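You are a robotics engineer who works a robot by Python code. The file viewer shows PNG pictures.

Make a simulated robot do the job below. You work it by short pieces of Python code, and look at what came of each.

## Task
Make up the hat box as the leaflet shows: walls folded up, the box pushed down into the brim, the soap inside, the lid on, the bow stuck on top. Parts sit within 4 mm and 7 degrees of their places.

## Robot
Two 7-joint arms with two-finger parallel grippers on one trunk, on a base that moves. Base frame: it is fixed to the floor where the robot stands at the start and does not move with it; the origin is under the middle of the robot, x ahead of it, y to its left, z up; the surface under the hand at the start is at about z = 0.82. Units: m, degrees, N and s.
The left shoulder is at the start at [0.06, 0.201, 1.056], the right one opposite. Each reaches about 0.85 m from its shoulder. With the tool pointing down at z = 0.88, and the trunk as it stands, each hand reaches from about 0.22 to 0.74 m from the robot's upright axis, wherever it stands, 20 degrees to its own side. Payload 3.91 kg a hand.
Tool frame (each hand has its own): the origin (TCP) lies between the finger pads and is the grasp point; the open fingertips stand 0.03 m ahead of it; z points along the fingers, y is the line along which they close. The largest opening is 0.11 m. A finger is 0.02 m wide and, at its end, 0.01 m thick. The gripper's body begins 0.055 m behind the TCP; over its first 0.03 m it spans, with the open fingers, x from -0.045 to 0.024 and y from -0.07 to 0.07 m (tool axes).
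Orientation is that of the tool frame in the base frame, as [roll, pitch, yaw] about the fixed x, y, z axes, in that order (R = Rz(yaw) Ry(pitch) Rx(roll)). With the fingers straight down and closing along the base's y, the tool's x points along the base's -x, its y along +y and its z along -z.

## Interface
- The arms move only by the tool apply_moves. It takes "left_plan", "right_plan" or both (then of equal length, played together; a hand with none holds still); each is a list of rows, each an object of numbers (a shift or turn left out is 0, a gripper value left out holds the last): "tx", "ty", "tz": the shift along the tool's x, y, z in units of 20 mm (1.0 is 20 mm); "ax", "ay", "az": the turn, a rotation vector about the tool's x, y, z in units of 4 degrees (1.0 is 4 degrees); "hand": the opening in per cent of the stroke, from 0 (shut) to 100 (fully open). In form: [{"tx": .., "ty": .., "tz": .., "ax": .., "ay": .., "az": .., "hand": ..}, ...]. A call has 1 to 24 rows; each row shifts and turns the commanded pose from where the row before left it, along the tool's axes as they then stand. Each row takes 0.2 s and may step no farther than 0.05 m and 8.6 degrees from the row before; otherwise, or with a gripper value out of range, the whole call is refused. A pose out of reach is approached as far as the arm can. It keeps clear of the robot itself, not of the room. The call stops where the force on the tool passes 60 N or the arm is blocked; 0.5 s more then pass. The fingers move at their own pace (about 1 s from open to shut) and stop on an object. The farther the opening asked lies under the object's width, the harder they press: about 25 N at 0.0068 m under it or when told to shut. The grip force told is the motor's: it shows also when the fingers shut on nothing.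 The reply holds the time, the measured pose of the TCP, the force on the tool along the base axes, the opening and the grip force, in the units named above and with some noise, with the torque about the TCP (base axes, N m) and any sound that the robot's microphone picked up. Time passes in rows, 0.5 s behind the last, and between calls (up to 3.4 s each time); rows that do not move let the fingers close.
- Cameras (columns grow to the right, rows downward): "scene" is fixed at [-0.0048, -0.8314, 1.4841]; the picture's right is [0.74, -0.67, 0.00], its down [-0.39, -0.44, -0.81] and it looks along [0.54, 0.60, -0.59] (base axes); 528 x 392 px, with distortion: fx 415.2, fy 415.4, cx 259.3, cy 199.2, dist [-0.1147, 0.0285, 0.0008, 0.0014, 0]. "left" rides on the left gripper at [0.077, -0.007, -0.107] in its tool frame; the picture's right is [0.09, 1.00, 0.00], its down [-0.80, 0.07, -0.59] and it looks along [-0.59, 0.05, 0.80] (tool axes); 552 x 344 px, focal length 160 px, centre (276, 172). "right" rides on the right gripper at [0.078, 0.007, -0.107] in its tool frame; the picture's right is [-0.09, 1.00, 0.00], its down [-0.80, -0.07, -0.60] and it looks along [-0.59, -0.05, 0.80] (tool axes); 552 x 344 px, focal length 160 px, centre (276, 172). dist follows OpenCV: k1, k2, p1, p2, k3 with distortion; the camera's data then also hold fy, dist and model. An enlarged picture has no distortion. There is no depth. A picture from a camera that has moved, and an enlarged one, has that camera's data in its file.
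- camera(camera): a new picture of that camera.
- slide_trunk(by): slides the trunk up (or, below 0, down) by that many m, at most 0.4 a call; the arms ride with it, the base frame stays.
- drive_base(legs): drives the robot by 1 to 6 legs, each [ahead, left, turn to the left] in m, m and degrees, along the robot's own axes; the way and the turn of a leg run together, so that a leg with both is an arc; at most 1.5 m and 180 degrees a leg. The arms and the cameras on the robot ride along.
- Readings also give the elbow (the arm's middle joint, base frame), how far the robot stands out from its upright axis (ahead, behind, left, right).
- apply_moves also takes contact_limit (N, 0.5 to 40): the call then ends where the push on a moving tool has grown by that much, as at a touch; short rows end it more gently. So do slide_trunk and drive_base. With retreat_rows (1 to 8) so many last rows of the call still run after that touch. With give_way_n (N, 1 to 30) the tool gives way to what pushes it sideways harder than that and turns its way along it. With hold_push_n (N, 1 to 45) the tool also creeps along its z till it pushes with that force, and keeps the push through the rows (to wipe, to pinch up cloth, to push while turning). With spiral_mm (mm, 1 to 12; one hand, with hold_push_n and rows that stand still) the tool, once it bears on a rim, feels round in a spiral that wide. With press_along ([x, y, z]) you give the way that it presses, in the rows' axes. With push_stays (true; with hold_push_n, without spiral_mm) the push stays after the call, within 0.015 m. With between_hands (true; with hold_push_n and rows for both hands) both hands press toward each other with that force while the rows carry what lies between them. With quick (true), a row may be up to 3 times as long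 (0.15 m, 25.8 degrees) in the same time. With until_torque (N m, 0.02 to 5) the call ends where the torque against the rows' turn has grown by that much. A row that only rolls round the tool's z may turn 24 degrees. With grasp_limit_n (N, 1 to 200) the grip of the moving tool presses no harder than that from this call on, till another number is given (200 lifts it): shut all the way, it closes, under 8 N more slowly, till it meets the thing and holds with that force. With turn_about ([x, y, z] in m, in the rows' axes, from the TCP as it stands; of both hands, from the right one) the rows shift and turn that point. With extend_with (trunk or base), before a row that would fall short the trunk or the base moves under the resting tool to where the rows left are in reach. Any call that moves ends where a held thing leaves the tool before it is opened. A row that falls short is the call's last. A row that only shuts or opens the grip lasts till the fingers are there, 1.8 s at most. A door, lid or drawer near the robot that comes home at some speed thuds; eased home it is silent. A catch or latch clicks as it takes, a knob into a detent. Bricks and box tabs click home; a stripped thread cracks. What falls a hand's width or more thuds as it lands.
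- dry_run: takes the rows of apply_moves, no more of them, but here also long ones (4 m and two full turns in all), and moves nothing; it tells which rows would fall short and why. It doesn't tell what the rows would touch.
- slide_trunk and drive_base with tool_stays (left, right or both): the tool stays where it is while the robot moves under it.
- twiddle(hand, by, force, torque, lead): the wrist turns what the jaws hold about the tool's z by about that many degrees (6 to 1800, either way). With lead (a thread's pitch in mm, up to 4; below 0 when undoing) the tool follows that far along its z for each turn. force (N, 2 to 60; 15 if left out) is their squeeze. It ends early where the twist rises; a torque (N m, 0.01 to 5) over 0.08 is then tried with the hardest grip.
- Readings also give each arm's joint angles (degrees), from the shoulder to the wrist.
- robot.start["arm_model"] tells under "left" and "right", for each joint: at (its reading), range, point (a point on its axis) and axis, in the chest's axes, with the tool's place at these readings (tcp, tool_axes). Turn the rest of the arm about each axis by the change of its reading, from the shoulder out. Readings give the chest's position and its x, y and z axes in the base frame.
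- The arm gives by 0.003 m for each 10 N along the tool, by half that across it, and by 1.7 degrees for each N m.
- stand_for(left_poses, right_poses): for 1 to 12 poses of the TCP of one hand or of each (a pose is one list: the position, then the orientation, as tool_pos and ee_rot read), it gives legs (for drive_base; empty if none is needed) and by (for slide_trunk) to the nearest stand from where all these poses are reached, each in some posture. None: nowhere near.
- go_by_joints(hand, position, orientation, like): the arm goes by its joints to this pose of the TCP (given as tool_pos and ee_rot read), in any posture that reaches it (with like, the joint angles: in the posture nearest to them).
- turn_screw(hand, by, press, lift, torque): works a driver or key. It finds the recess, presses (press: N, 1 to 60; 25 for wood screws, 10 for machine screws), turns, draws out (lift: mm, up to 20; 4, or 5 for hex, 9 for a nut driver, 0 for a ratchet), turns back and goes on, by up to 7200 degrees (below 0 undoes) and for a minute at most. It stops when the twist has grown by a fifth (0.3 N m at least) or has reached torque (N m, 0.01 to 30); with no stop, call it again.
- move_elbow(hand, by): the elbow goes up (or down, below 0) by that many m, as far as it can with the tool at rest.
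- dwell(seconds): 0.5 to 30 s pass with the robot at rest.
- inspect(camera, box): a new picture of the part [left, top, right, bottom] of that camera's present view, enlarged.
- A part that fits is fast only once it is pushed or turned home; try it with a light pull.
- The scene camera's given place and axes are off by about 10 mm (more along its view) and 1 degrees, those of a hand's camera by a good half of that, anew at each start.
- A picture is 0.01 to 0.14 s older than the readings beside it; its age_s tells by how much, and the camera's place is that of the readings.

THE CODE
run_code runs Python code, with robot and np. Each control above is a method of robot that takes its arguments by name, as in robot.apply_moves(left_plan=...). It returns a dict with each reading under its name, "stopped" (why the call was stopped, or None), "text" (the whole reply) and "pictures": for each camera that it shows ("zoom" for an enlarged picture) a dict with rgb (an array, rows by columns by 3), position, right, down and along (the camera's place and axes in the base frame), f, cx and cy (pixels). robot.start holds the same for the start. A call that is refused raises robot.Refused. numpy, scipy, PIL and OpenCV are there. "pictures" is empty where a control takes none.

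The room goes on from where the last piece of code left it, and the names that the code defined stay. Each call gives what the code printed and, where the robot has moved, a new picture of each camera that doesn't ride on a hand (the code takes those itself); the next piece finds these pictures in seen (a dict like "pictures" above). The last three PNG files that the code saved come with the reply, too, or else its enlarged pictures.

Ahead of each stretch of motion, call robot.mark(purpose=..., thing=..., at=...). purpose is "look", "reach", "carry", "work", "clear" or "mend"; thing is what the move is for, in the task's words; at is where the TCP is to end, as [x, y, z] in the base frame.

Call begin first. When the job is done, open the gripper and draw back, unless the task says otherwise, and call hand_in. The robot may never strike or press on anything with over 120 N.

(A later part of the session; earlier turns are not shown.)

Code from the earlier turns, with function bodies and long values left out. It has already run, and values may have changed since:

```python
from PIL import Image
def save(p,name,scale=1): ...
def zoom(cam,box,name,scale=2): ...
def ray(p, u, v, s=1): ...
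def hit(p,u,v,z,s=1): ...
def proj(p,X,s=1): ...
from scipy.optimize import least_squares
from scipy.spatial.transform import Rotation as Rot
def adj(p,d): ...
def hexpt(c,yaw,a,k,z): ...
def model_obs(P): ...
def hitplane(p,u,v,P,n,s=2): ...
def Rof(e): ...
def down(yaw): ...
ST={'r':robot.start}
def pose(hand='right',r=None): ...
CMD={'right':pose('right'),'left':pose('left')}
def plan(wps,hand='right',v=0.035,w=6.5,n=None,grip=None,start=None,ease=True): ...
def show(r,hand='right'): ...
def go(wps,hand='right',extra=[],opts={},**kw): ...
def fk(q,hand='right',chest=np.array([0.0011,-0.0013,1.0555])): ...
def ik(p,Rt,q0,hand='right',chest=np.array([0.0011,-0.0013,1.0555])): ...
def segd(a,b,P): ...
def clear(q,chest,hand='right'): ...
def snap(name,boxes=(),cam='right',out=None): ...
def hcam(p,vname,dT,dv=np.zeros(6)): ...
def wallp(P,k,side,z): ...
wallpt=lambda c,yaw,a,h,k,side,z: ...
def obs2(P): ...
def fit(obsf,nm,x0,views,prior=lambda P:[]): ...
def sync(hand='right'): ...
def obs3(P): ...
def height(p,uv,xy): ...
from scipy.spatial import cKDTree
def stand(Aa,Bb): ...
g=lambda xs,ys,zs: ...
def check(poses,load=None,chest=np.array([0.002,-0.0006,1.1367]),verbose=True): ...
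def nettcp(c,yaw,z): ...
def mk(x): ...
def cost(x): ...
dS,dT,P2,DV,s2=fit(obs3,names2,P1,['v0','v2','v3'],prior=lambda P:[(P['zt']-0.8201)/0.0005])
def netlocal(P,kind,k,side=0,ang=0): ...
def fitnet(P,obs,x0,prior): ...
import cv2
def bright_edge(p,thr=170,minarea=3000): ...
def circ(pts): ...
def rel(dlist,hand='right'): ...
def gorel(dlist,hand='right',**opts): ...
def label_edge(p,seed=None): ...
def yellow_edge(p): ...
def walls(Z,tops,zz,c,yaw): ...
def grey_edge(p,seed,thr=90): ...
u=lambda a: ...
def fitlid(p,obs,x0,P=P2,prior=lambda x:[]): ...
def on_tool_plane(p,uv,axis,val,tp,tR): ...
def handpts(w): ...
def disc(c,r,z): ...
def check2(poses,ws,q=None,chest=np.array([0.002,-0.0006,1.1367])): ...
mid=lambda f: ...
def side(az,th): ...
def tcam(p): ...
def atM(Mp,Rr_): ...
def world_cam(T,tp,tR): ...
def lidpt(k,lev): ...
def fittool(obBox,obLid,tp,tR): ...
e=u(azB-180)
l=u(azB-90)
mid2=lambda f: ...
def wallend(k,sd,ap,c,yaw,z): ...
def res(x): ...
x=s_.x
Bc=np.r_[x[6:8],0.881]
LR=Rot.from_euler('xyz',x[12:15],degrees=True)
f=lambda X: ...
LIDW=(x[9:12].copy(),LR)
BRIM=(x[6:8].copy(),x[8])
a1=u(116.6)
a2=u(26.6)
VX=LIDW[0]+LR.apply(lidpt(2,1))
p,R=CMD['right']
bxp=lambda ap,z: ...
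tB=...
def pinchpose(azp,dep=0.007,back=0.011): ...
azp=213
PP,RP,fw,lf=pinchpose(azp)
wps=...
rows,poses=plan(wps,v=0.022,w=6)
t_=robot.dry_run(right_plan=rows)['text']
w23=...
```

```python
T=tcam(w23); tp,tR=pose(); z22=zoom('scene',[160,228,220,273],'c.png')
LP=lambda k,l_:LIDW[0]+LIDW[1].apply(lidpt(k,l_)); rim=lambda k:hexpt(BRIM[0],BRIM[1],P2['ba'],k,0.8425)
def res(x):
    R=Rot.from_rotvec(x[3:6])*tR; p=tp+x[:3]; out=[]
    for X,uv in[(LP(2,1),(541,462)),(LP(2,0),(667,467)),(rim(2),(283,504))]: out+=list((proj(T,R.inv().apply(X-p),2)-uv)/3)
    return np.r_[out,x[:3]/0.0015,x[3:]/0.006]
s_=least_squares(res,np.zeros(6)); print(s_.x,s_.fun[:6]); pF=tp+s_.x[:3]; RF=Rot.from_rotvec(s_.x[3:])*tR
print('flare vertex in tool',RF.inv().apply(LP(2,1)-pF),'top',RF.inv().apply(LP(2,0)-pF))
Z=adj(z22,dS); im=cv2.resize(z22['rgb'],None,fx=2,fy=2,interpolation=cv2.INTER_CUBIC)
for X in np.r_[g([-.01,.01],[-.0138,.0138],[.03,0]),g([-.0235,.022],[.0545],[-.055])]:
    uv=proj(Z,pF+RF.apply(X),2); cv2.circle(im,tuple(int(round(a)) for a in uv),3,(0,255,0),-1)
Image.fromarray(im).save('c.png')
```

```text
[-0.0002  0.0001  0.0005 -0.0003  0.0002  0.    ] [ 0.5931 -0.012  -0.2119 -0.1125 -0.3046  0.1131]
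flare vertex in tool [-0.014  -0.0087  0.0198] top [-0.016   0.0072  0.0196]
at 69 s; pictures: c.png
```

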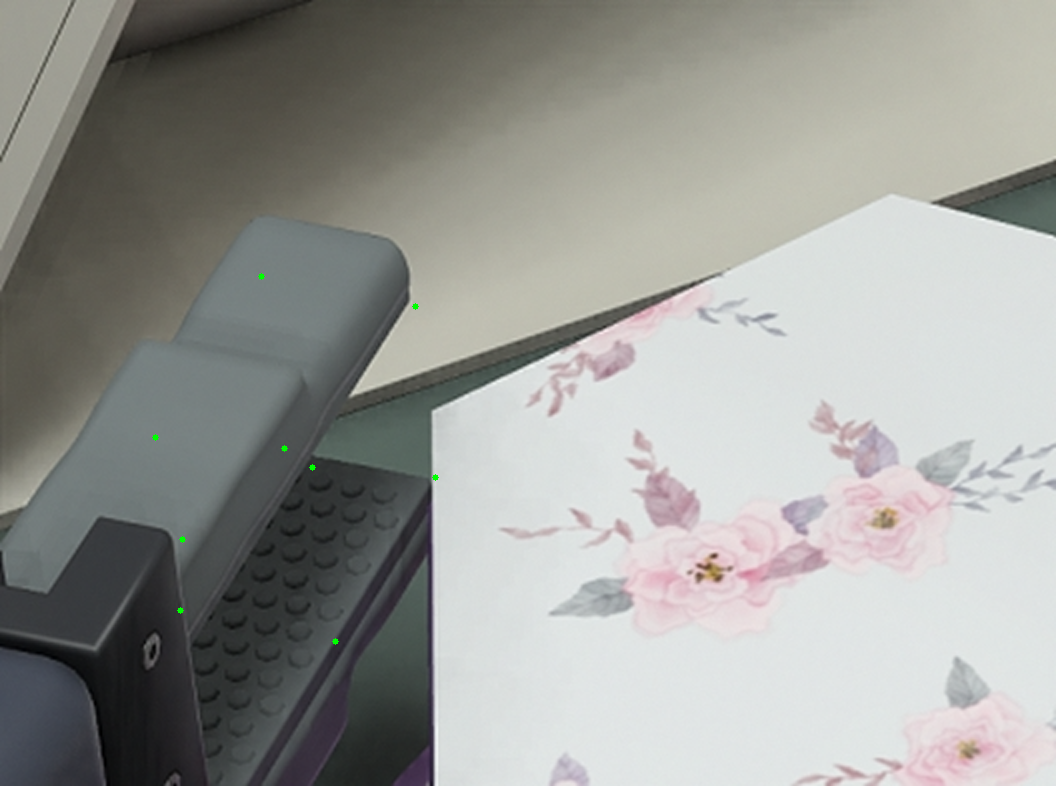

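```python
r=gorel([-lf*0.004+fw*0.0005,-lf*0.004+fw*0.0005,-lf*0.0025,-lf*0.0012])
v=snap('v20'); w23=zoom('right',[200,110,340,197],'a.png'); z22=zoom('scene',[160,228,220,273],'b.png'); z21=zoom('scene',[165,220,275,320],'c.png')
```

```text
t 71.1 stopped None
  tool_pos [0.2977, -0.276, 0.8848]
  ee_rot [91.1, -0.1, 123.1]
  wrist_force [0.8, 0.2, 0.0]
  wrist_torque [-0.01, -0.01, 0.03]
  opening 0.0276
  grasp_force 0.1
  elbow [-0.1035, -0.4856, 1.0716]
  joint angles [119.7, 83.7, 44.6, 121.9, 26.6, 35.6, -76.5]
  chest [0.0009, -0.0015, 1.137]
   ["right joints allow a turn about the tool's z of: [290.0, -120.0]"]
at 71 s; pictures: scene, a.png, b.png, c.png
```

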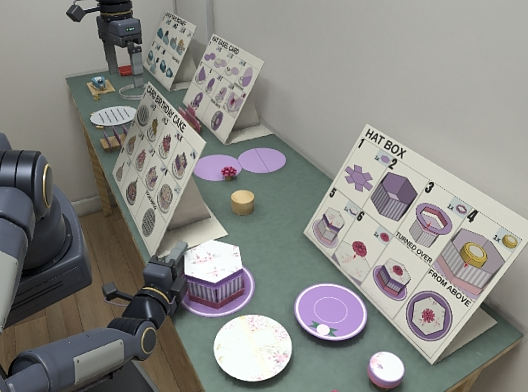

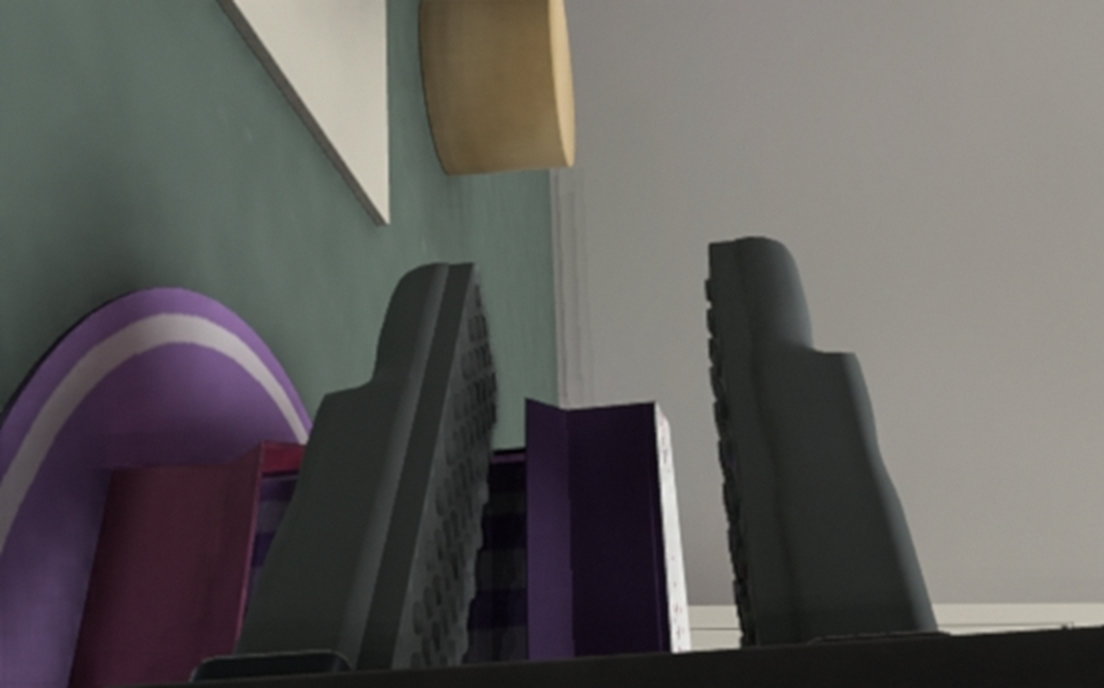

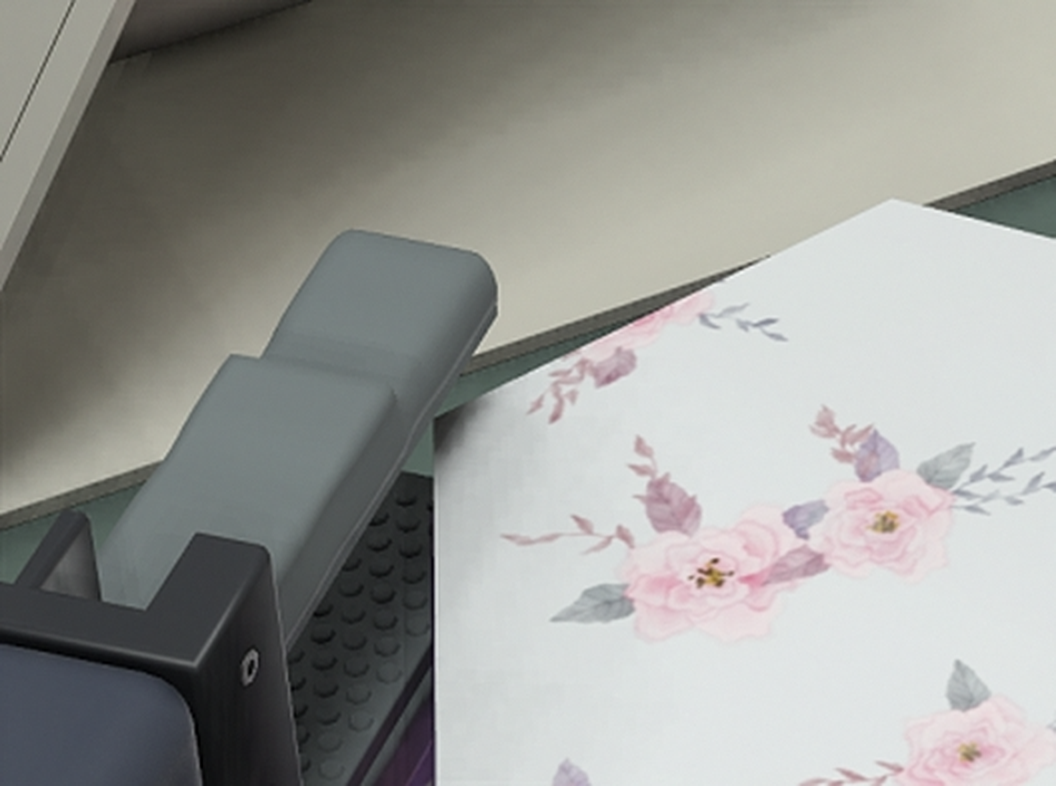

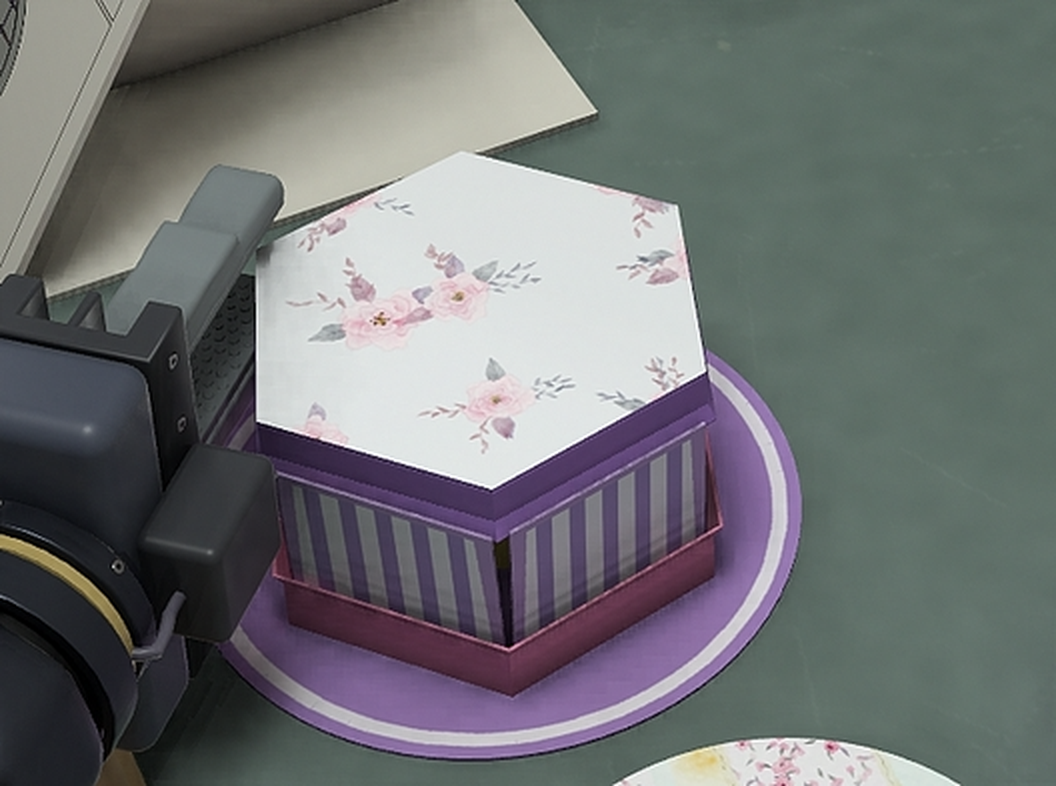

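```python
T=tcam(w23); print(hitplane(T,526,399,np.array([0,0,0.0188]),np.array([0,0,1.])),hitplane(T,655,401,np.array([0,0,0.0186]),np.array([0,0,1.])))
print(hitplane(T,526,399,np.array([0,0,0.0198]),np.array([0,0,1.])))
print('pad edge in hand cam',hitplane(T,497,405,np.array([0,-0.0138,0]),np.array([0,1.,0])),hitplane(T,497,405,np.array([0,0,0.0305]),np.array([0,0,1.])))
```

```text
[-0.0036 -0.0095  0.0188] [-0.0052  0.0065  0.0186]
[-0.0042 -0.0096  0.0198]
pad edge in hand cam [-0.0063 -0.0138  0.0222] [-0.0115 -0.0152  0.0305]
at 71 s; pictures: none, as the robot has not moved
```

```python
rows=rel([-lf*0.001])+[dict(),dict(hand=0),dict()]
r=robot.apply_moves(right_plan=rows,grasp_limit_n=12); ST['r']=r; CMD['right']=(CMD['right'][0]-lf*0.001,CMD['right'][1]); show(r)
v=snap('v21'); w23=zoom('right',[200,110,340,197],'a.png'); z21=zoom('scene',[175,232,263,298],'c.png')
```

```text
t 73.0 stopped None
  tool_pos [0.2979, -0.2763, 0.8851]
  ee_rot [91.0, 0.1, 123.1]
  wrist_force [0.0, -0.3, 0.7]
  wrist_torque [0.0, 0.02, 0.01]
  opening 0.0155
  grasp_force 12.1
  elbow [-0.1081, -0.4883, 1.0701]
  joint angles [119.7, 83.8, 44.7, 121.9, 26.6, 35.7, -76.6]
  chest [0.0009, -0.0015, 1.137]
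   ["right joints allow a turn about the tool's z of: [290.0, -120.0]"]
at 73 s; pictures: scene, a.png, c.png
```

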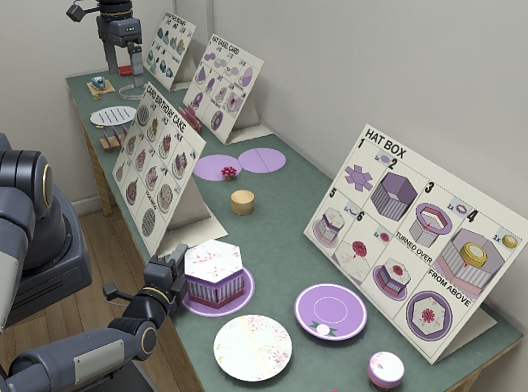

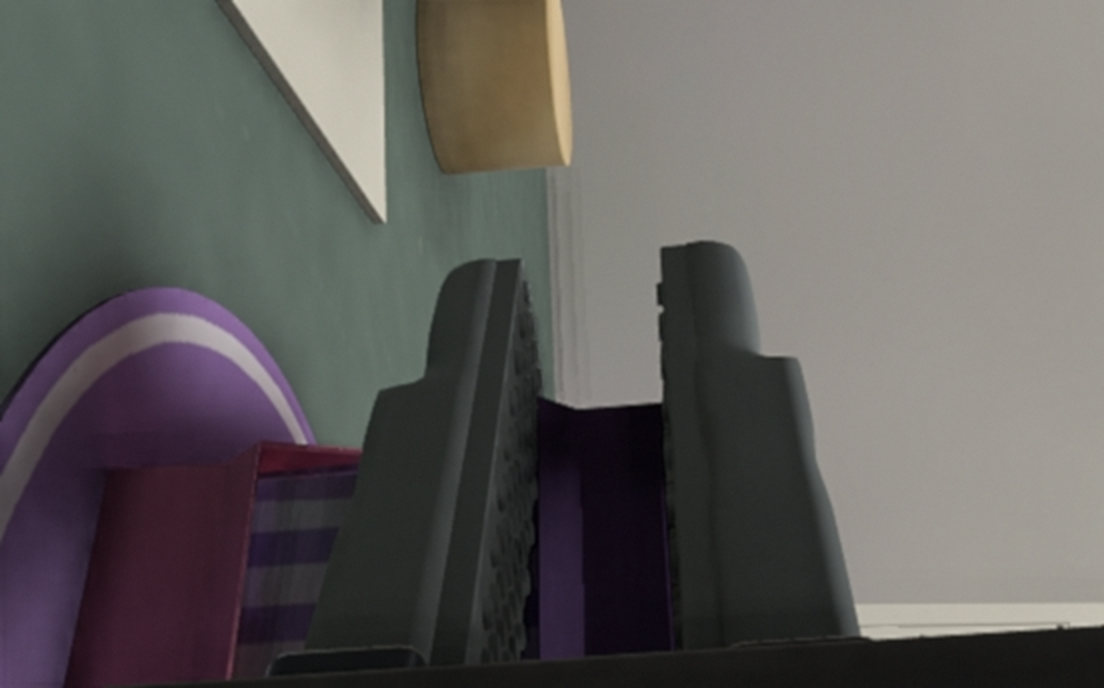

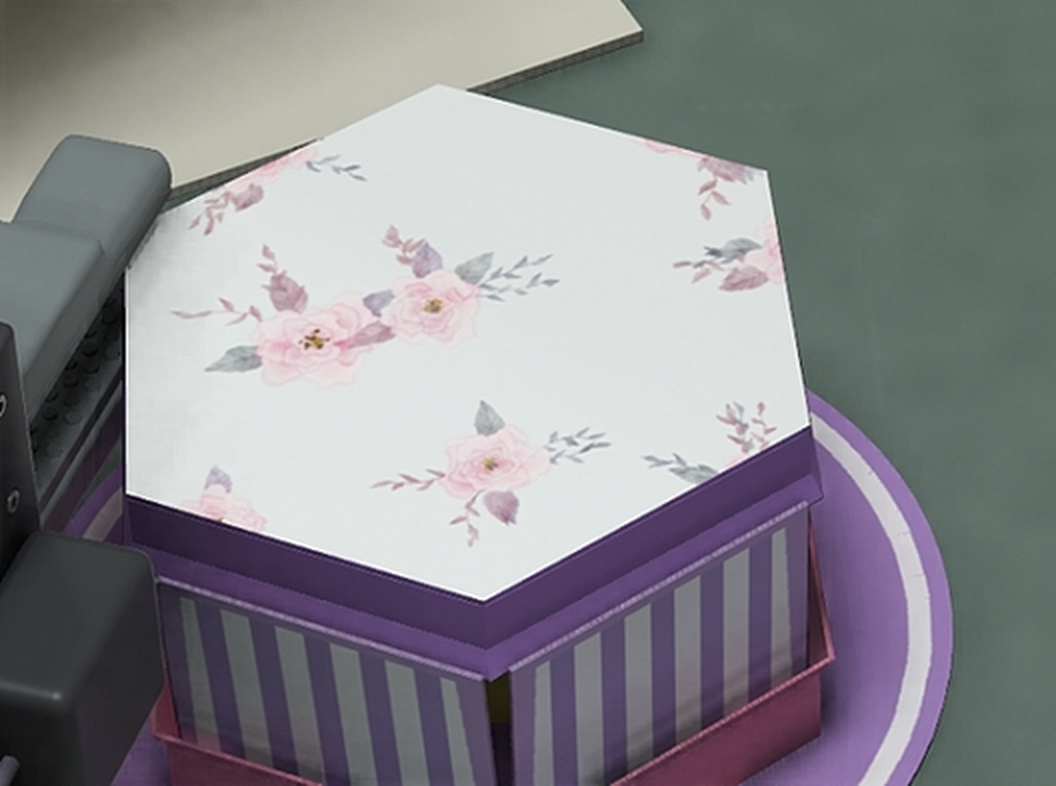

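```python
def rot_about(pz,Rz,pt,axis,deg):
    Q=Rot.from_rotvec(np.array(axis)*np.radians(deg)); return pt+Q.apply(pz-pt),Q*Rz
p,R=CMD['right']; FARV=LP(1,1)
# far side down / near side up: rotation about +l
p1,R1=rot_about(p,R,FARV,l,1.4); print('near vertex rise',(rot_about(LP(4,1),R,FARV,l,1.4)[0]-LP(4,1)).round(4),'tcp',(p1-p).round(4))
r=go([(p1+[0,0,0.0012],R1)],n=3)
v=snap('v22'); z21=zoom('scene',[175,232,263,298],'c.png')
```

```text
near vertex rise [0.0001 0.0001 0.0033] tcp [0.0001 0.0002 0.0012]
t 74.0 stopped None
  tool_pos [0.2987, -0.277, 0.8874]
  ee_rot [92.4, 0.6, 123.0]
  wrist_force [0.8, -0.2, 0.1]
  wrist_torque [0.02, 0.03, -0.01]
  opening 0.0155
  grasp_force 11.9
  elbow [-0.1048, -0.488, 1.0771]
  joint angles [119.8, 82.9, 45.2, 123.0, 26.9, 34.1, -76.6]
  chest [0.0009, -0.0015, 1.137]
   ["right joints allow a turn about the tool's z of: [290.0, -120.0]"]
at 74 s; pictures: scene, c.png
```

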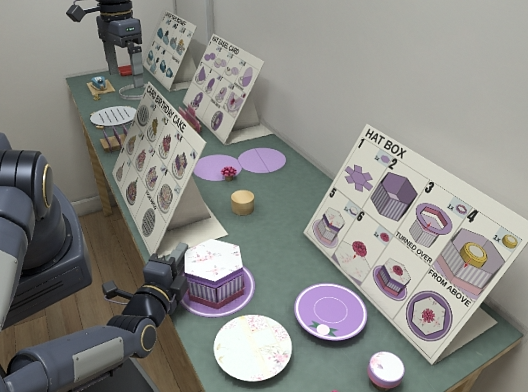

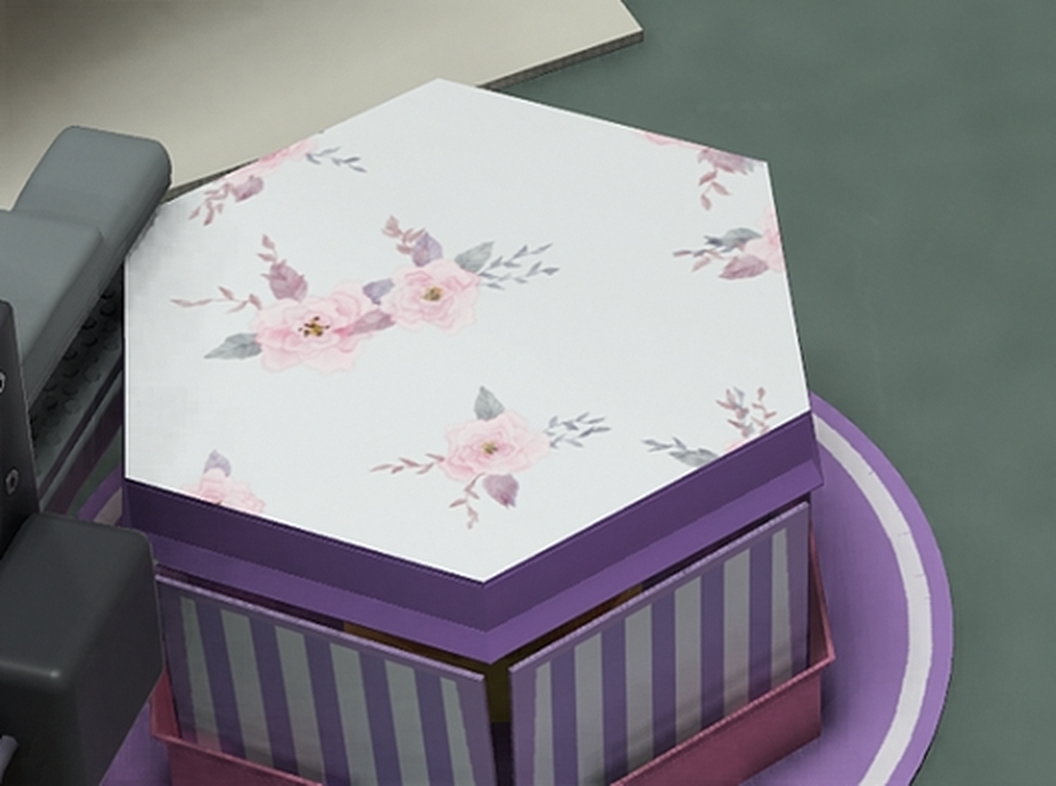

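```python
Z=adj(z21,dS); tp,tR=pose()
# grip corner height follows the TCP: pads are centred on the lid
zc=tp[2]-0.0003+0.0005+0.0079
ob=[(Z,1,0,(439,78)),(Z,0,0,(767,162)),(Z,5,0,(810,409)),(Z,4,0,(485,582)),(Z,3,0,(125,478)),(Z,4,1,(489,663)),(Z,5,1,(824,484))]
def lidstate(ob,zc,sig=0.0005):
    x=fitlid(None,ob,np.r_[0.347,-0.33,0.895,0,0,-3.4],prior=lambda x:[((x[:3]+Rot.from_euler('xyz',x[3:6],degrees=True).apply(lidpt(2,0)))[2]-zc)/sig])
    LR=Rot.from_euler('xyz',x[3:6],degrees=True); print('centre at flare level',f(x[:3]+LR.apply([0,0,-0.0159])),[(k,f(x[:3]+LR.apply(lidpt(k,1)))) for k in range(6)]); return x,LR
xl,LR=lidstate(ob,zc)
walls(Z,{2:[(158,577),(484,678)],3:[(512,671),(807,503)]},0.8806,BRIM[0],BRIM[1]+60)
print('rim',f(hit(Z,834,659,0.8425,2)),f(hit(Z,153,734,0.8425,2)),f(rim(5)),f(rim(3)))
```

```text
[ 0.3473 -0.3296  0.8966 -1.921   1.4029 -3.5917] rms 0.56
centre at flare level [ 0.0031  0.0007 -0.0002] [(0, array([ 0.0372, -0.0578, -0.0019])), (1, array([ 0.0708,  0.001 , -0.003 ])), (2, array([ 0.0367,  0.0595, -0.0014])), (3, array([-0.0309,  0.0593,  0.0014])), (4, array([-0.0646,  0.0005,  0.0026])), (5, array([-0.0305, -0.0581,  0.0009]))]
2 207 [0.057  0.0571] [-0.0293  0.0307]
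3 267 [0.0567 0.0566] [-0.0297  0.0304]
rim [-0.034  -0.0589 -0.0385] [-0.0346  0.058  -0.0385] [-0.0334 -0.0589 -0.0385] [-0.0343  0.0584 -0.0385]
at 74 s; pictures: none, as the robot has not moved
```

```python
r=gorel([-e*0.002-l*0.0002,-e*0.002-l*0.0002,-e*0.0008,0*e])
v=snap('v23'); z21=zoom('scene',[175,232,263,298],'c.png')
```

```text
t 74.9 stopped None
  tool_pos [0.2968, -0.2812, 0.887]
  ee_rot [92.4, 0.5, 123.0]
  wrist_force [0.0, 0.6, -1.3]
  wrist_torque [0.01, -0.03, 0.02]
  opening 0.0155
  grasp_force 11.7
  elbow [-0.1061, -0.4897, 1.0808]
  joint angles [119.9, 82.2, 45.1, 122.4, 26.8, 35.1, -76.1]
  chest [0.0009, -0.0015, 1.137]
   ["right joints allow a turn about the tool's z of: [290.0, -120.0]"]
at 75 s; pictures: scene, c.png
```

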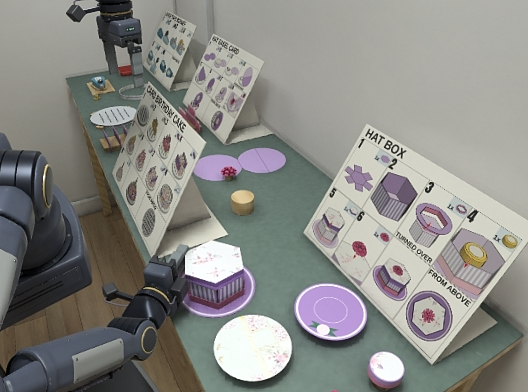

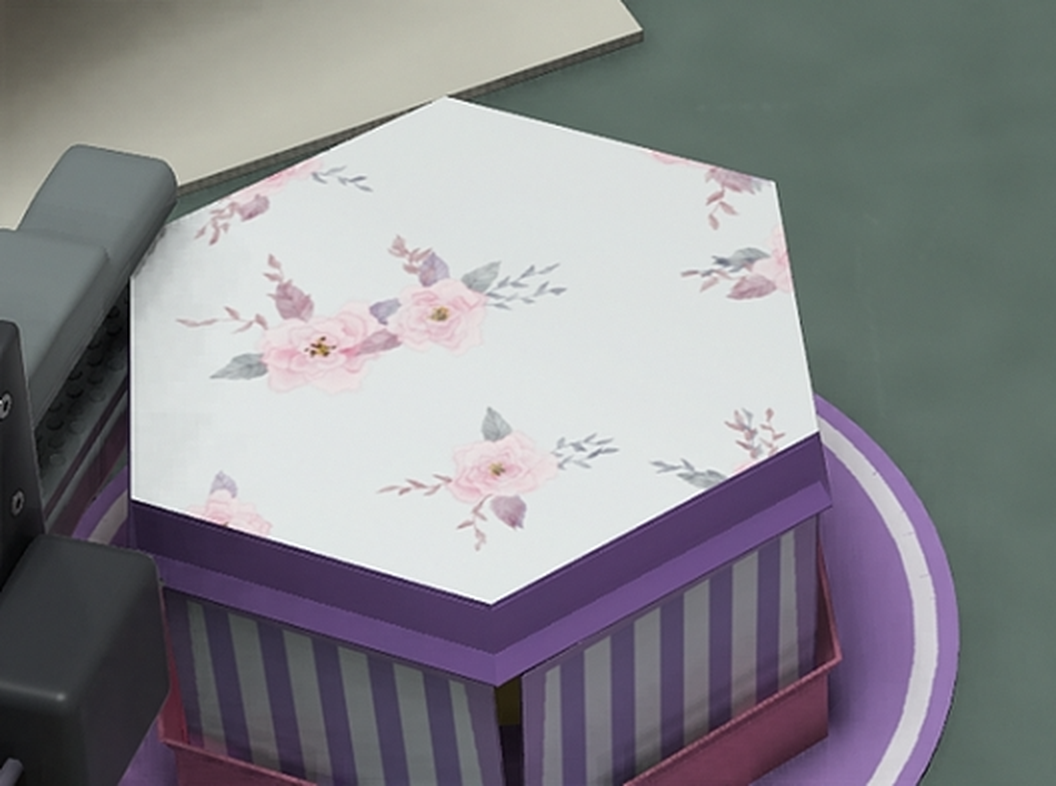

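```python
Z=adj(z21,dS); tp,tR=pose(); zc=tp[2]+0.0081
ob=[(Z,1,0,(447,96)),(Z,0,0,(776,182)),(Z,5,0,(819,432)),(Z,4,0,(492,604)),(Z,3,0,(131,498)),(Z,4,1,(496,686)),(Z,5,1,(833,506))]
xl,LR=lidstate(ob,zc)
print('rim',f(hit(Z,842,661,0.8425,2)),f(hit(Z,162,742,0.8425,2)))
print('wall3 top corner',f(hit(Z,523,674,0.8806,2)))
z22=zoom('scene',[190,268,250,313],'b.png')
```

```text
[ 0.3456 -0.334   0.8961 -1.863   1.5834 -3.7434] rms 0.46
centre at flare level [-0.0015 -0.0002 -0.0007] [(0, array([ 0.0325, -0.0588, -0.0026])), (1, array([ 0.0662, -0.0001, -0.0036])), (2, array([ 0.0323,  0.0585, -0.0017])), (3, array([-0.0354,  0.0584,  0.0011])), (4, array([-0.0691, -0.0003,  0.0021])), (5, array([-0.0352, -0.059 ,  0.0002]))]
rim [-0.0347 -0.0602 -0.0385] [-0.0366  0.0565 -0.0385]
wall3 top corner [-0.0649 -0.0048 -0.0004]
at 75 s; pictures: b.png
```

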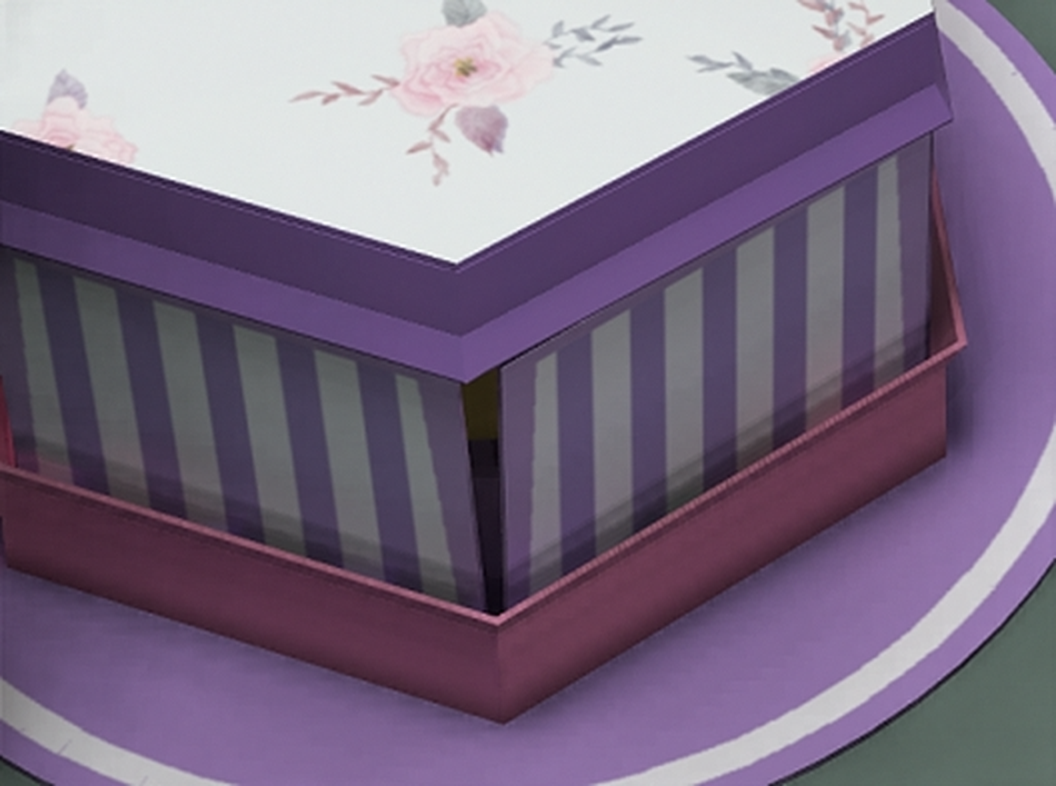

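```python
Z2=adj(z22,dS); zs=0.878
for nm,a,b in[('w3 first',(535,672),(538,363)),('w3 first r',(550,664),(556,352)),('w3 last',(785,528),(897,155)),('w2 last',(465,685),(417,379)),('w2 first',(181,599),(15,258))]:
    A_=hit(Z,*a,zs,2); B_=hit(Z2,*b,zs,2); nrm=u(266.6) if nm[1]=='3' else u(206.6); print(nm,f(A_),f(B_),'normal shift',round((B_-A_)@nrm,4))
for nm,k,ap in(('w2',3,0.0574),('w3',4,0.0570)):
    nrm=u(206.6+60*(k-3)); print(nm,'flare outer',[round((xl[:3]+LR.apply(lidpt(j,1))-Bc)@nrm,4) for j in(k,k+1)],'wall outer before',ap)
print('brim now',[f(hit(Z2,*uv,0.8425,2)) for uv in[(499,624),(967,346)]],f(rim(4)),f(rim(5)))
```

```text
w3 first [-0.0623 -0.0068 -0.003 ] [-0.0628 -0.0088 -0.003 ] normal shift 0.0014
w3 first r [-0.0609 -0.0094 -0.003 ] [-0.0614 -0.0109 -0.003 ] normal shift 0.0012
w3 last [-0.0361 -0.0508 -0.003 ] [-0.0368 -0.0522 -0.003 ] normal shift 0.0013
w2 last [-0.0635  0.0046 -0.003 ] [-0.0633  0.0047 -0.003 ] normal shift -0.0002
w2 first [-0.0381  0.0501 -0.003 ] [-0.0386  0.049  -0.003 ] normal shift -0.0001
w2 flare outer [np.float64(0.0596), np.float64(0.06)] wall outer before 0.0574
w3 flare outer [np.float64(0.0598), np.float64(0.0602)] wall outer before 0.057
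brim now [array([-0.069 , -0.0023, -0.0385]), array([-0.0347, -0.0602, -0.0385])] [-0.0677 -0.0005 -0.0385] [-0.0334 -0.0589 -0.0385]
at 75 s; pictures: none, as the robot has not moved
```

```python
p,R=CMD['right']; FARV=xl[:3]+LR.apply(lidpt(1,1))
pa,Ra=rot_about(p,R,FARV,l,-0.8); pb,Rb=rot_about(p,R,FARV,l,-2.3)
r=go([(pa-e*0.0008-l*0.0002,Ra),(pb-e*0.0006+[0,0,-0.0015],Rb)],n=5,ease=False)
v=snap('v24'); z21=zoom('scene',[175,232,263,298],'c.png'); z22=zoom('scene',[190,268,250,313],'b.png')
```

```text
t 76.2 stopped None
  tool_pos [0.2968, -0.2821, 0.8833]
  ee_rot [90.3, -0.1, 123.2]
  wrist_force [-0.6, -0.8, 0.0]
  wrist_torque [-0.03, 0.03, -0.02]
  opening 0.0155
  grasp_force 11.3
  elbow [-0.1057, -0.4903, 1.0736]
  joint angles [119.7, 83.5, 44.4, 120.7, 26.4, 37.9, -75.9]
  chest [0.0009, -0.0015, 1.137]
   ["right joints allow a turn about the tool's z of: [280.0, -120.0]"]
at 76 s; pictures: scene, c.png, b.png
```

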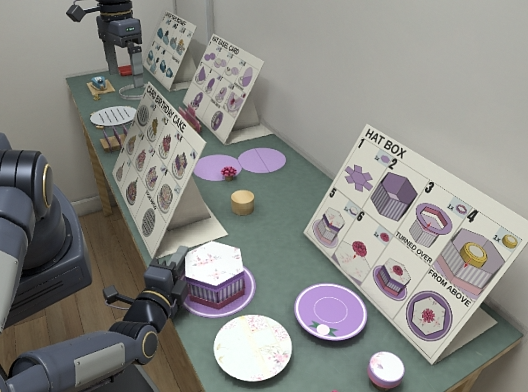

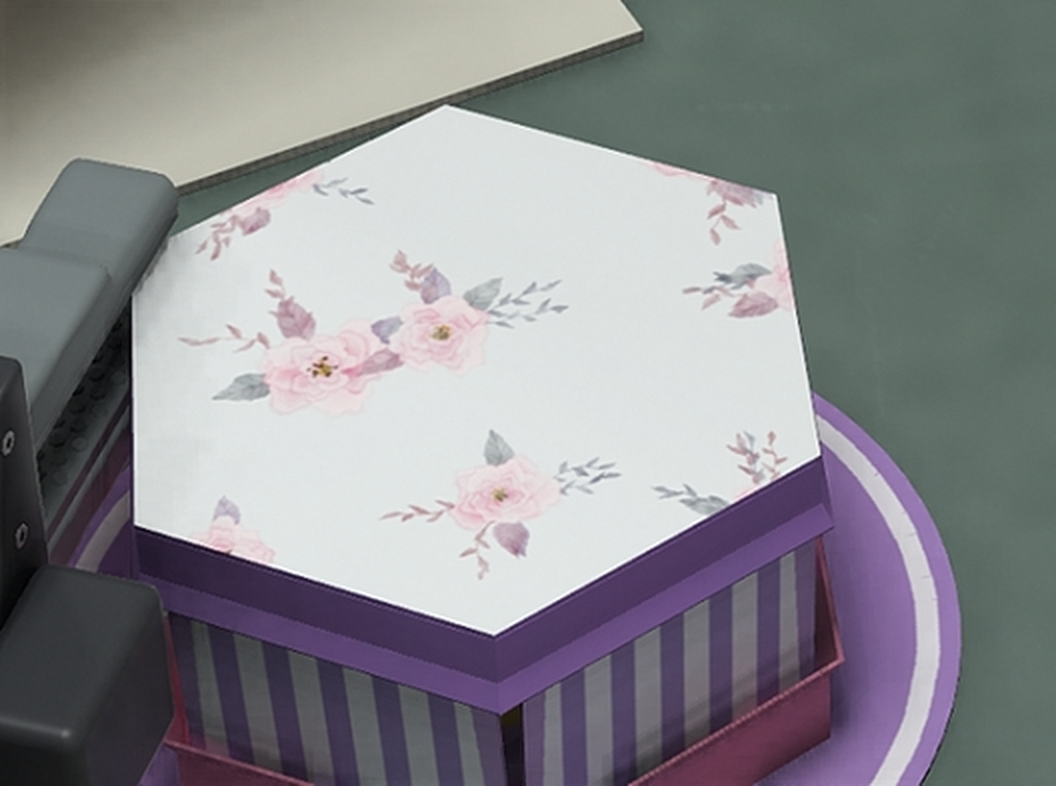

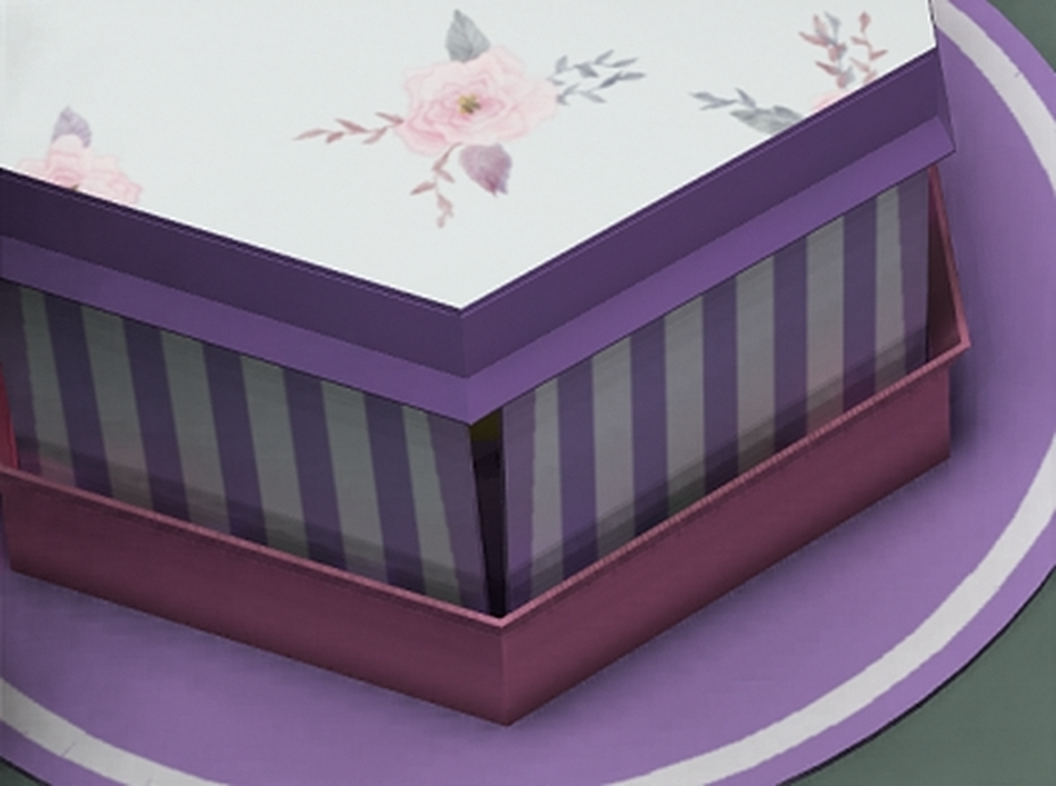

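```python
Z=adj(z21,dS); Z2=adj(z22,dS); tp,tR=pose()
xl,LR=lidstate([(Z,1,0,(447,104)),(Z,0,0,(777,195)),(Z,5,0,(821,454)),(Z,4,0,(495,636)),(Z,3,0,(133,524)),(Z,4,1,(499,714)),(Z,5,1,(835,527))],tp[2]+0.0081)
r4=hit(Z2,503,627,0.8425,2); r5=hit(Z2,970,347,0.8425,2); d_=r5-r4; by_=np.degrees(np.arctan2(d_[1],d_[0])); Bn=(r4+r5)/2+u(by_+90)*P2['ba']*0.866; print('brim centre',Bn,'yaw',by_)
p,R=CMD['right']; M=p+R.apply([0,0,0.03]); RV=down(207)
mid2=lambda f_:Rot.from_rotvec((RV*R.inv()).as_rotvec()*f_)*R
LC=np.r_[xl[:2],0]; st=(p+lf*0.011,R)
wpsC=[atM(M+lf*0.012+[0,0,0.03],mid2(0.08)),atM(M*[1,1,0]+lf*0.004-fw*0.0+[0,0,0.935],mid2(0.35)),atM(LC+u(116)*0.025+[0,0,0.93],mid2(0.78)),atM(LC+[0,0,0.905],RV)]
rows,poses=plan(wpsC,start=st,v=0.025,w=7.2); print(len(rows),max(np.linalg.norm([r_['ax'],r_['ay'],r_['az']])*4 for r_ in rows))
check2(poses,[0.022]*8+[0.07]*30)
print(robot.dry_run(right_plan=rel([lf*0.011])+rows)['text'])
```

```text
[ 0.3453 -0.3345  0.8922 -0.1909  0.2434 -3.6778] rms 0.96
centre at flare level [-0.0015 -0.0004 -0.0047] [(0, array([ 0.0325, -0.0589, -0.005 ])), (1, array([ 0.0663, -0.0002, -0.0051])), (2, array([ 0.0323,  0.0584, -0.0048])), (3, array([-0.0355,  0.0582, -0.0045])), (4, array([-0.0692, -0.0005, -0.0044])), (5, array([-0.0352, -0.0591, -0.0047]))]
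brim centre [ 0.346  -0.3355  0.8425] yaw -2.945910479589784
19 6.8192898631343954
pos | hat cake table discs box | fore-cake fore-hat
[ 0.291 -0.273  0.896] [0.304 0.064 0.021 0.086 0.006 0.236 0.427] [120.  81.  45. 124.  26.  36. -76.] 0.0 [-0.11 -0.49  1.09]
[ 0.292 -0.274  0.915] [0.307 0.065 0.043 0.088 0.003 0.246 0.425] [119.  75.  47. 127.  26.  34. -75.] 0.0 [-0.1  -0.5   1.12]
[ 0.293 -0.275  0.926] [0.309 0.067 0.058 0.095 0.007 0.253 0.421] [117.  69.  50. 129.  26.  32. -73.] 0.0 [-0.08 -0.51  1.16]
[ 0.295 -0.276  0.935] [0.31  0.067 0.072 0.098 0.013 0.257 0.417] [114.  62.  51. 130.  25.  31. -71.] 0.0 [-0.06 -0.51  1.19]
[ 0.298 -0.278  0.942] [0.309 0.068 0.084 0.104 0.021 0.259 0.413] [112.  56.  53. 131.  24.  30. -70.] 0.0 [-0.04 -0.51  1.22]
[ 0.301 -0.281  0.947] [0.308 0.068 0.094 0.112 0.021 0.258 0.409] [108.  50.  53. 131.  23.  30. -68.] 0.0 [-0.02 -0.51  1.26]
[ 0.304 -0.283  0.95 ] [0.306 0.069 0.095 0.118 0.021 0.255 0.406] [105.  45.  53. 130.  21.  30. -66.] 0.0 [ 0.   -0.5   1.28]
[ 0.307 -0.287  0.952] [0.303 0.07  0.096 0.123 0.022 0.25  0.402] [101.  40.  52. 130.  19.  30. -63.] 0.0 [ 0.02 -0.49  1.31]
[ 0.311 -0.292  0.953] [0.291 0.06  0.08  0.125 0.006 0.244 0.397] [ 96.  35.  50. 129.  17.  30. -61.] 0.0 [ 0.04 -0.48  1.33]
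[ 0.314 -0.298  0.955] [0.286 0.062 0.082 0.126 0.008 0.237 0.392] [ 91.  31.  48. 128.  13.  31. -57.] 0.0 [ 0.06 -0.46  1.35]
[ 0.318 -0.304  0.956] [0.282 0.065 0.085 0.124 0.011 0.228 0.387] [ 85.  27.  45. 127.   8.  31. -54.] 0.0 [ 0.07 -0.45  1.37]
[ 0.322 -0.311  0.957] [0.277 0.069 0.088 0.12  0.014 0.218 0.382] [ 79.  24.  41. 126.   3.  31. -49.] 0.0 [ 0.09 -0.44  1.38]
[ 0.326 -0.316  0.958] [0.272 0.073 0.091 0.117 0.017 0.205 0.376] [ 72.  22.  37. 125.  -4.  32. -44.] 0.0 [ 0.1  -0.42  1.39]
[ 0.329 -0.321  0.958] [0.267 0.078 0.094 0.115 0.02  0.192 0.371] [ 65.  21.  33. 124. -11.  32. -38.] 0.0 [ 0.11 -0.41  1.4 ]
[ 0.333 -0.325  0.957] [0.262 0.082 0.096 0.111 0.022 0.176 0.365] [ 58.  21.  29. 123. -20.  33. -32.] 0.0 [ 0.12 -0.4   1.4 ]
[ 0.337 -0.329  0.951] [0.255 0.087 0.094 0.106 0.02  0.159 0.358] [ 51.  21.  25. 123. -29.  33. -25.] 0.0 [ 0.14 -0.4   1.4 ]
[ 0.341 -0.332  0.944] [0.247 0.089 0.09  0.101 0.016 0.139 0.349] [ 44.  23.  20. 123. -38.  34. -17.] 0.0 [ 0.16 -0.39  1.4 ]
[ 0.344 -0.334  0.938] [0.241 0.085 0.086 0.098 0.013 0.125 0.343] [ 39.  24.  17. 122. -45.  35. -12.] 0.0 [ 0.17 -0.39  1.4 ]
[ 0.345 -0.335  0.935] [0.239 0.083 0.085 0.096 0.011 0.119 0.34 ] [ 37.  25.  16. 122. -48.  35. -10.] 0.0 [ 0.17 -0.39  1.4 ]
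every row is in reach
at 76 s; pictures: scene
```

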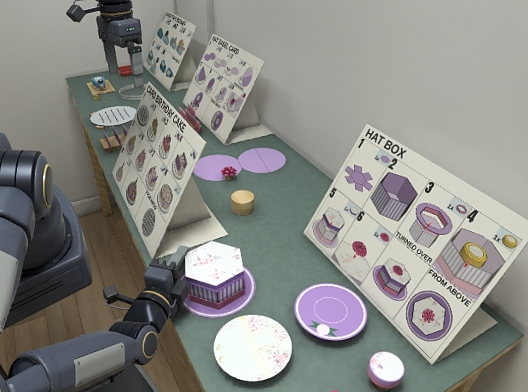

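```python
st=(p+lf*0.013+fw*0.003,R)
wpsC=[atM(M+lf*0.0155+fw*0.003+[0,0,0.03],mid2(0.08)),atM(M*[1,1,0]+lf*0.007+[0,0,0.937],mid2(0.35)),atM(LC+u(116)*0.025+[0,0,0.932],mid2(0.78)),atM(LC+[0,0,0.905],RV)]
rows,poses=plan(wpsC,start=st,v=0.025,w=7.2,grip=(60,9)); out=rel([lf*0.005+fw*0.001,lf*0.008+fw*0.002])
t_=robot.dry_run(right_plan=out+rows)['text']; print(t_,len(rows))
if t_.startswith('every'):
    robot.mark(purpose='clear',thing='lid',at=[float(a) for a in st[0].round(4)])
    r=robot.apply_moves(right_plan=[dict(hand=21)]+out); ST['r']=r; CMD['right']=st
    robot.mark(purpose='reach',thing='lid (to press it home)',at=[float(a) for a in (LC+[0,0,0.923]).round(4)])
    r=go(wpsC,v=0.025,w=7.2,grip=(60,9))
    v=snap('v25'); w25=zoom('right',[150,40,410,202],'a.png'); z23=zoom('scene',[170,235,270,320],'c.png')
```

```text
every row is in reach 19
t 81.8 stopped None
  tool_pos [0.3445, -0.3338, 0.9347]
  ee_rot [-179.9, 0.2, -153.0]
  wrist_force [0.3, 0.4, -0.3]
  wrist_torque [0.01, -0.01, 0.06]
  opening 0.0663
  grasp_force 0.1
  elbow [0.1744, -0.3799, 1.3996]
  joint angles [35.0, 24.5, 13.5, 122.8, -46.7, 33.8, -10.5]
  chest [0.0016, -0.0011, 1.1372]
   ["right joints allow a turn about the tool's z of: [280.0, -180.0]"]
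at 82 s; pictures: scene, a.png, c.png
```

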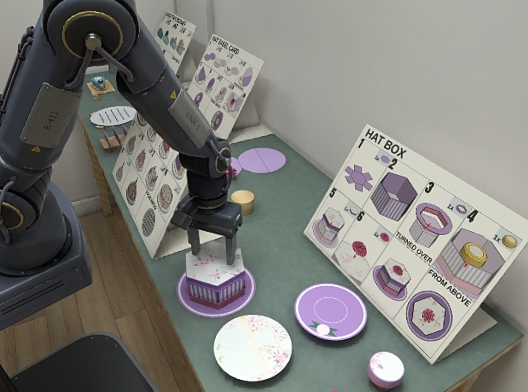

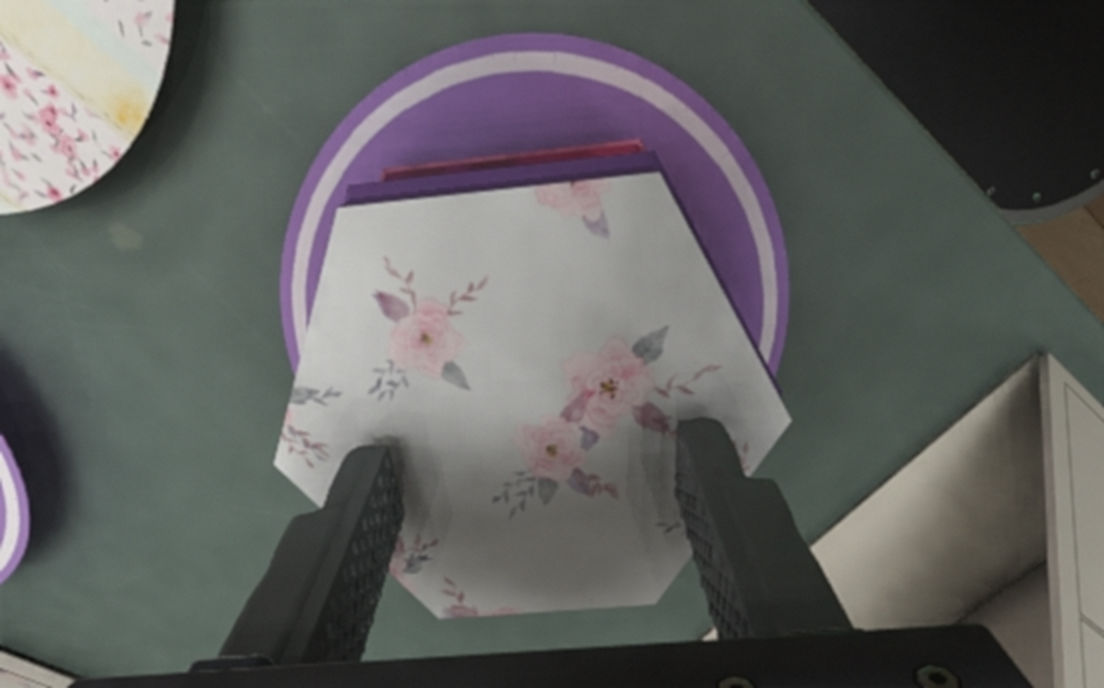

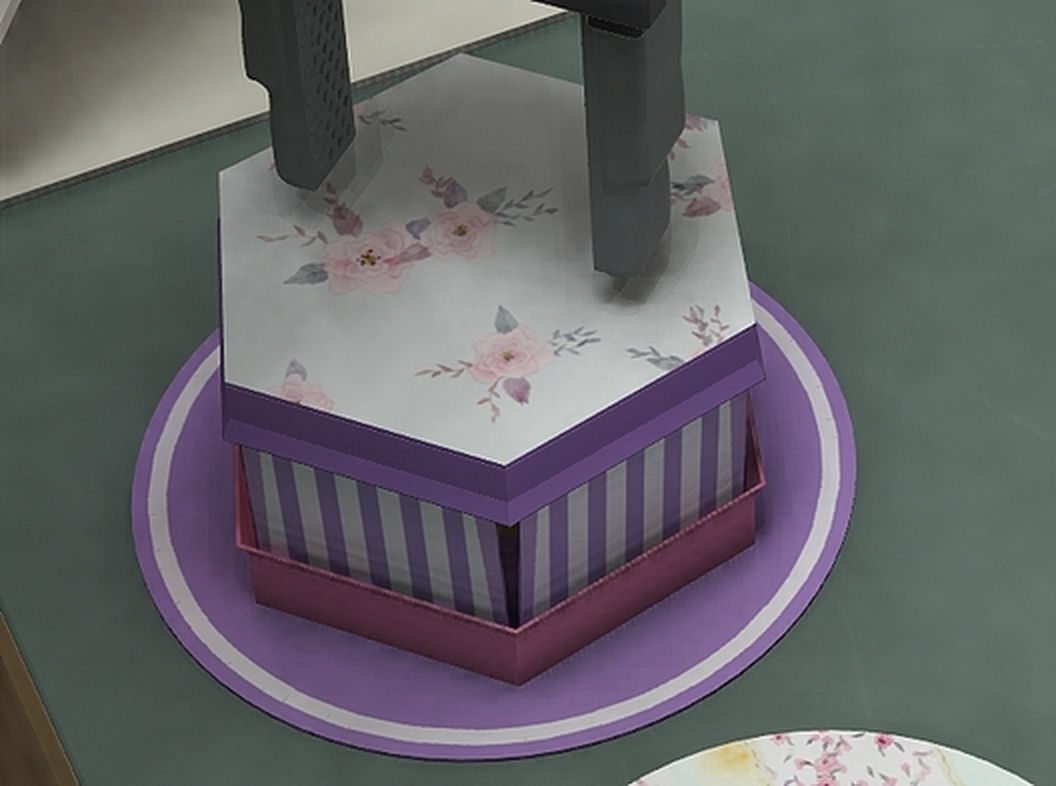

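```python
robot.mark(purpose='work',thing='press the lid home',at=[float(a) for a in (LC+[0,0,0.912]).round(4)])
r=gorel([[0,0,-.005],[0,0,-.005],[0,0,-.003]]+[[0,0,-.002]]*8+[[0,0,0]]*2,contact_limit=10)
v=snap('v26'); w26=zoom('right',[150,40,410,202],'a.png'); z23=zoom('scene',[170,235,270,320],'c.png')
```

```text
t 84.5 stopped stopped in row 11 (right hand): the force on the tool changed by as much as was asked; the commanded pose now lies on the row's line, as far along as the tool got
  tool_pos [0.3461, -0.3344, 0.911]
  ee_rot [179.9, 0.2, -153.2]
  wrist_force [0.8, -0.2, -0.3]
  wrist_torque [0.02, -0.02, 0.0]
  opening 0.0663
  grasp_force 0.0
  elbow [0.1946, -0.3909, 1.3855]
  joint angles [33.6, 28.4, 10.6, 122.6, -50.6, 30.4, -7.1]
  chest [0.0015, -0.0011, 1.137]
   ["right joints allow a turn about the tool's z of: [280.0, -180.0]", "stopped in row 11 (right hand): the force on the tool changed by as much as was asked; the commanded pose now lies on the row's line, as far along as the tool got"]
at 85 s; pictures: scene, a.png, c.png
```

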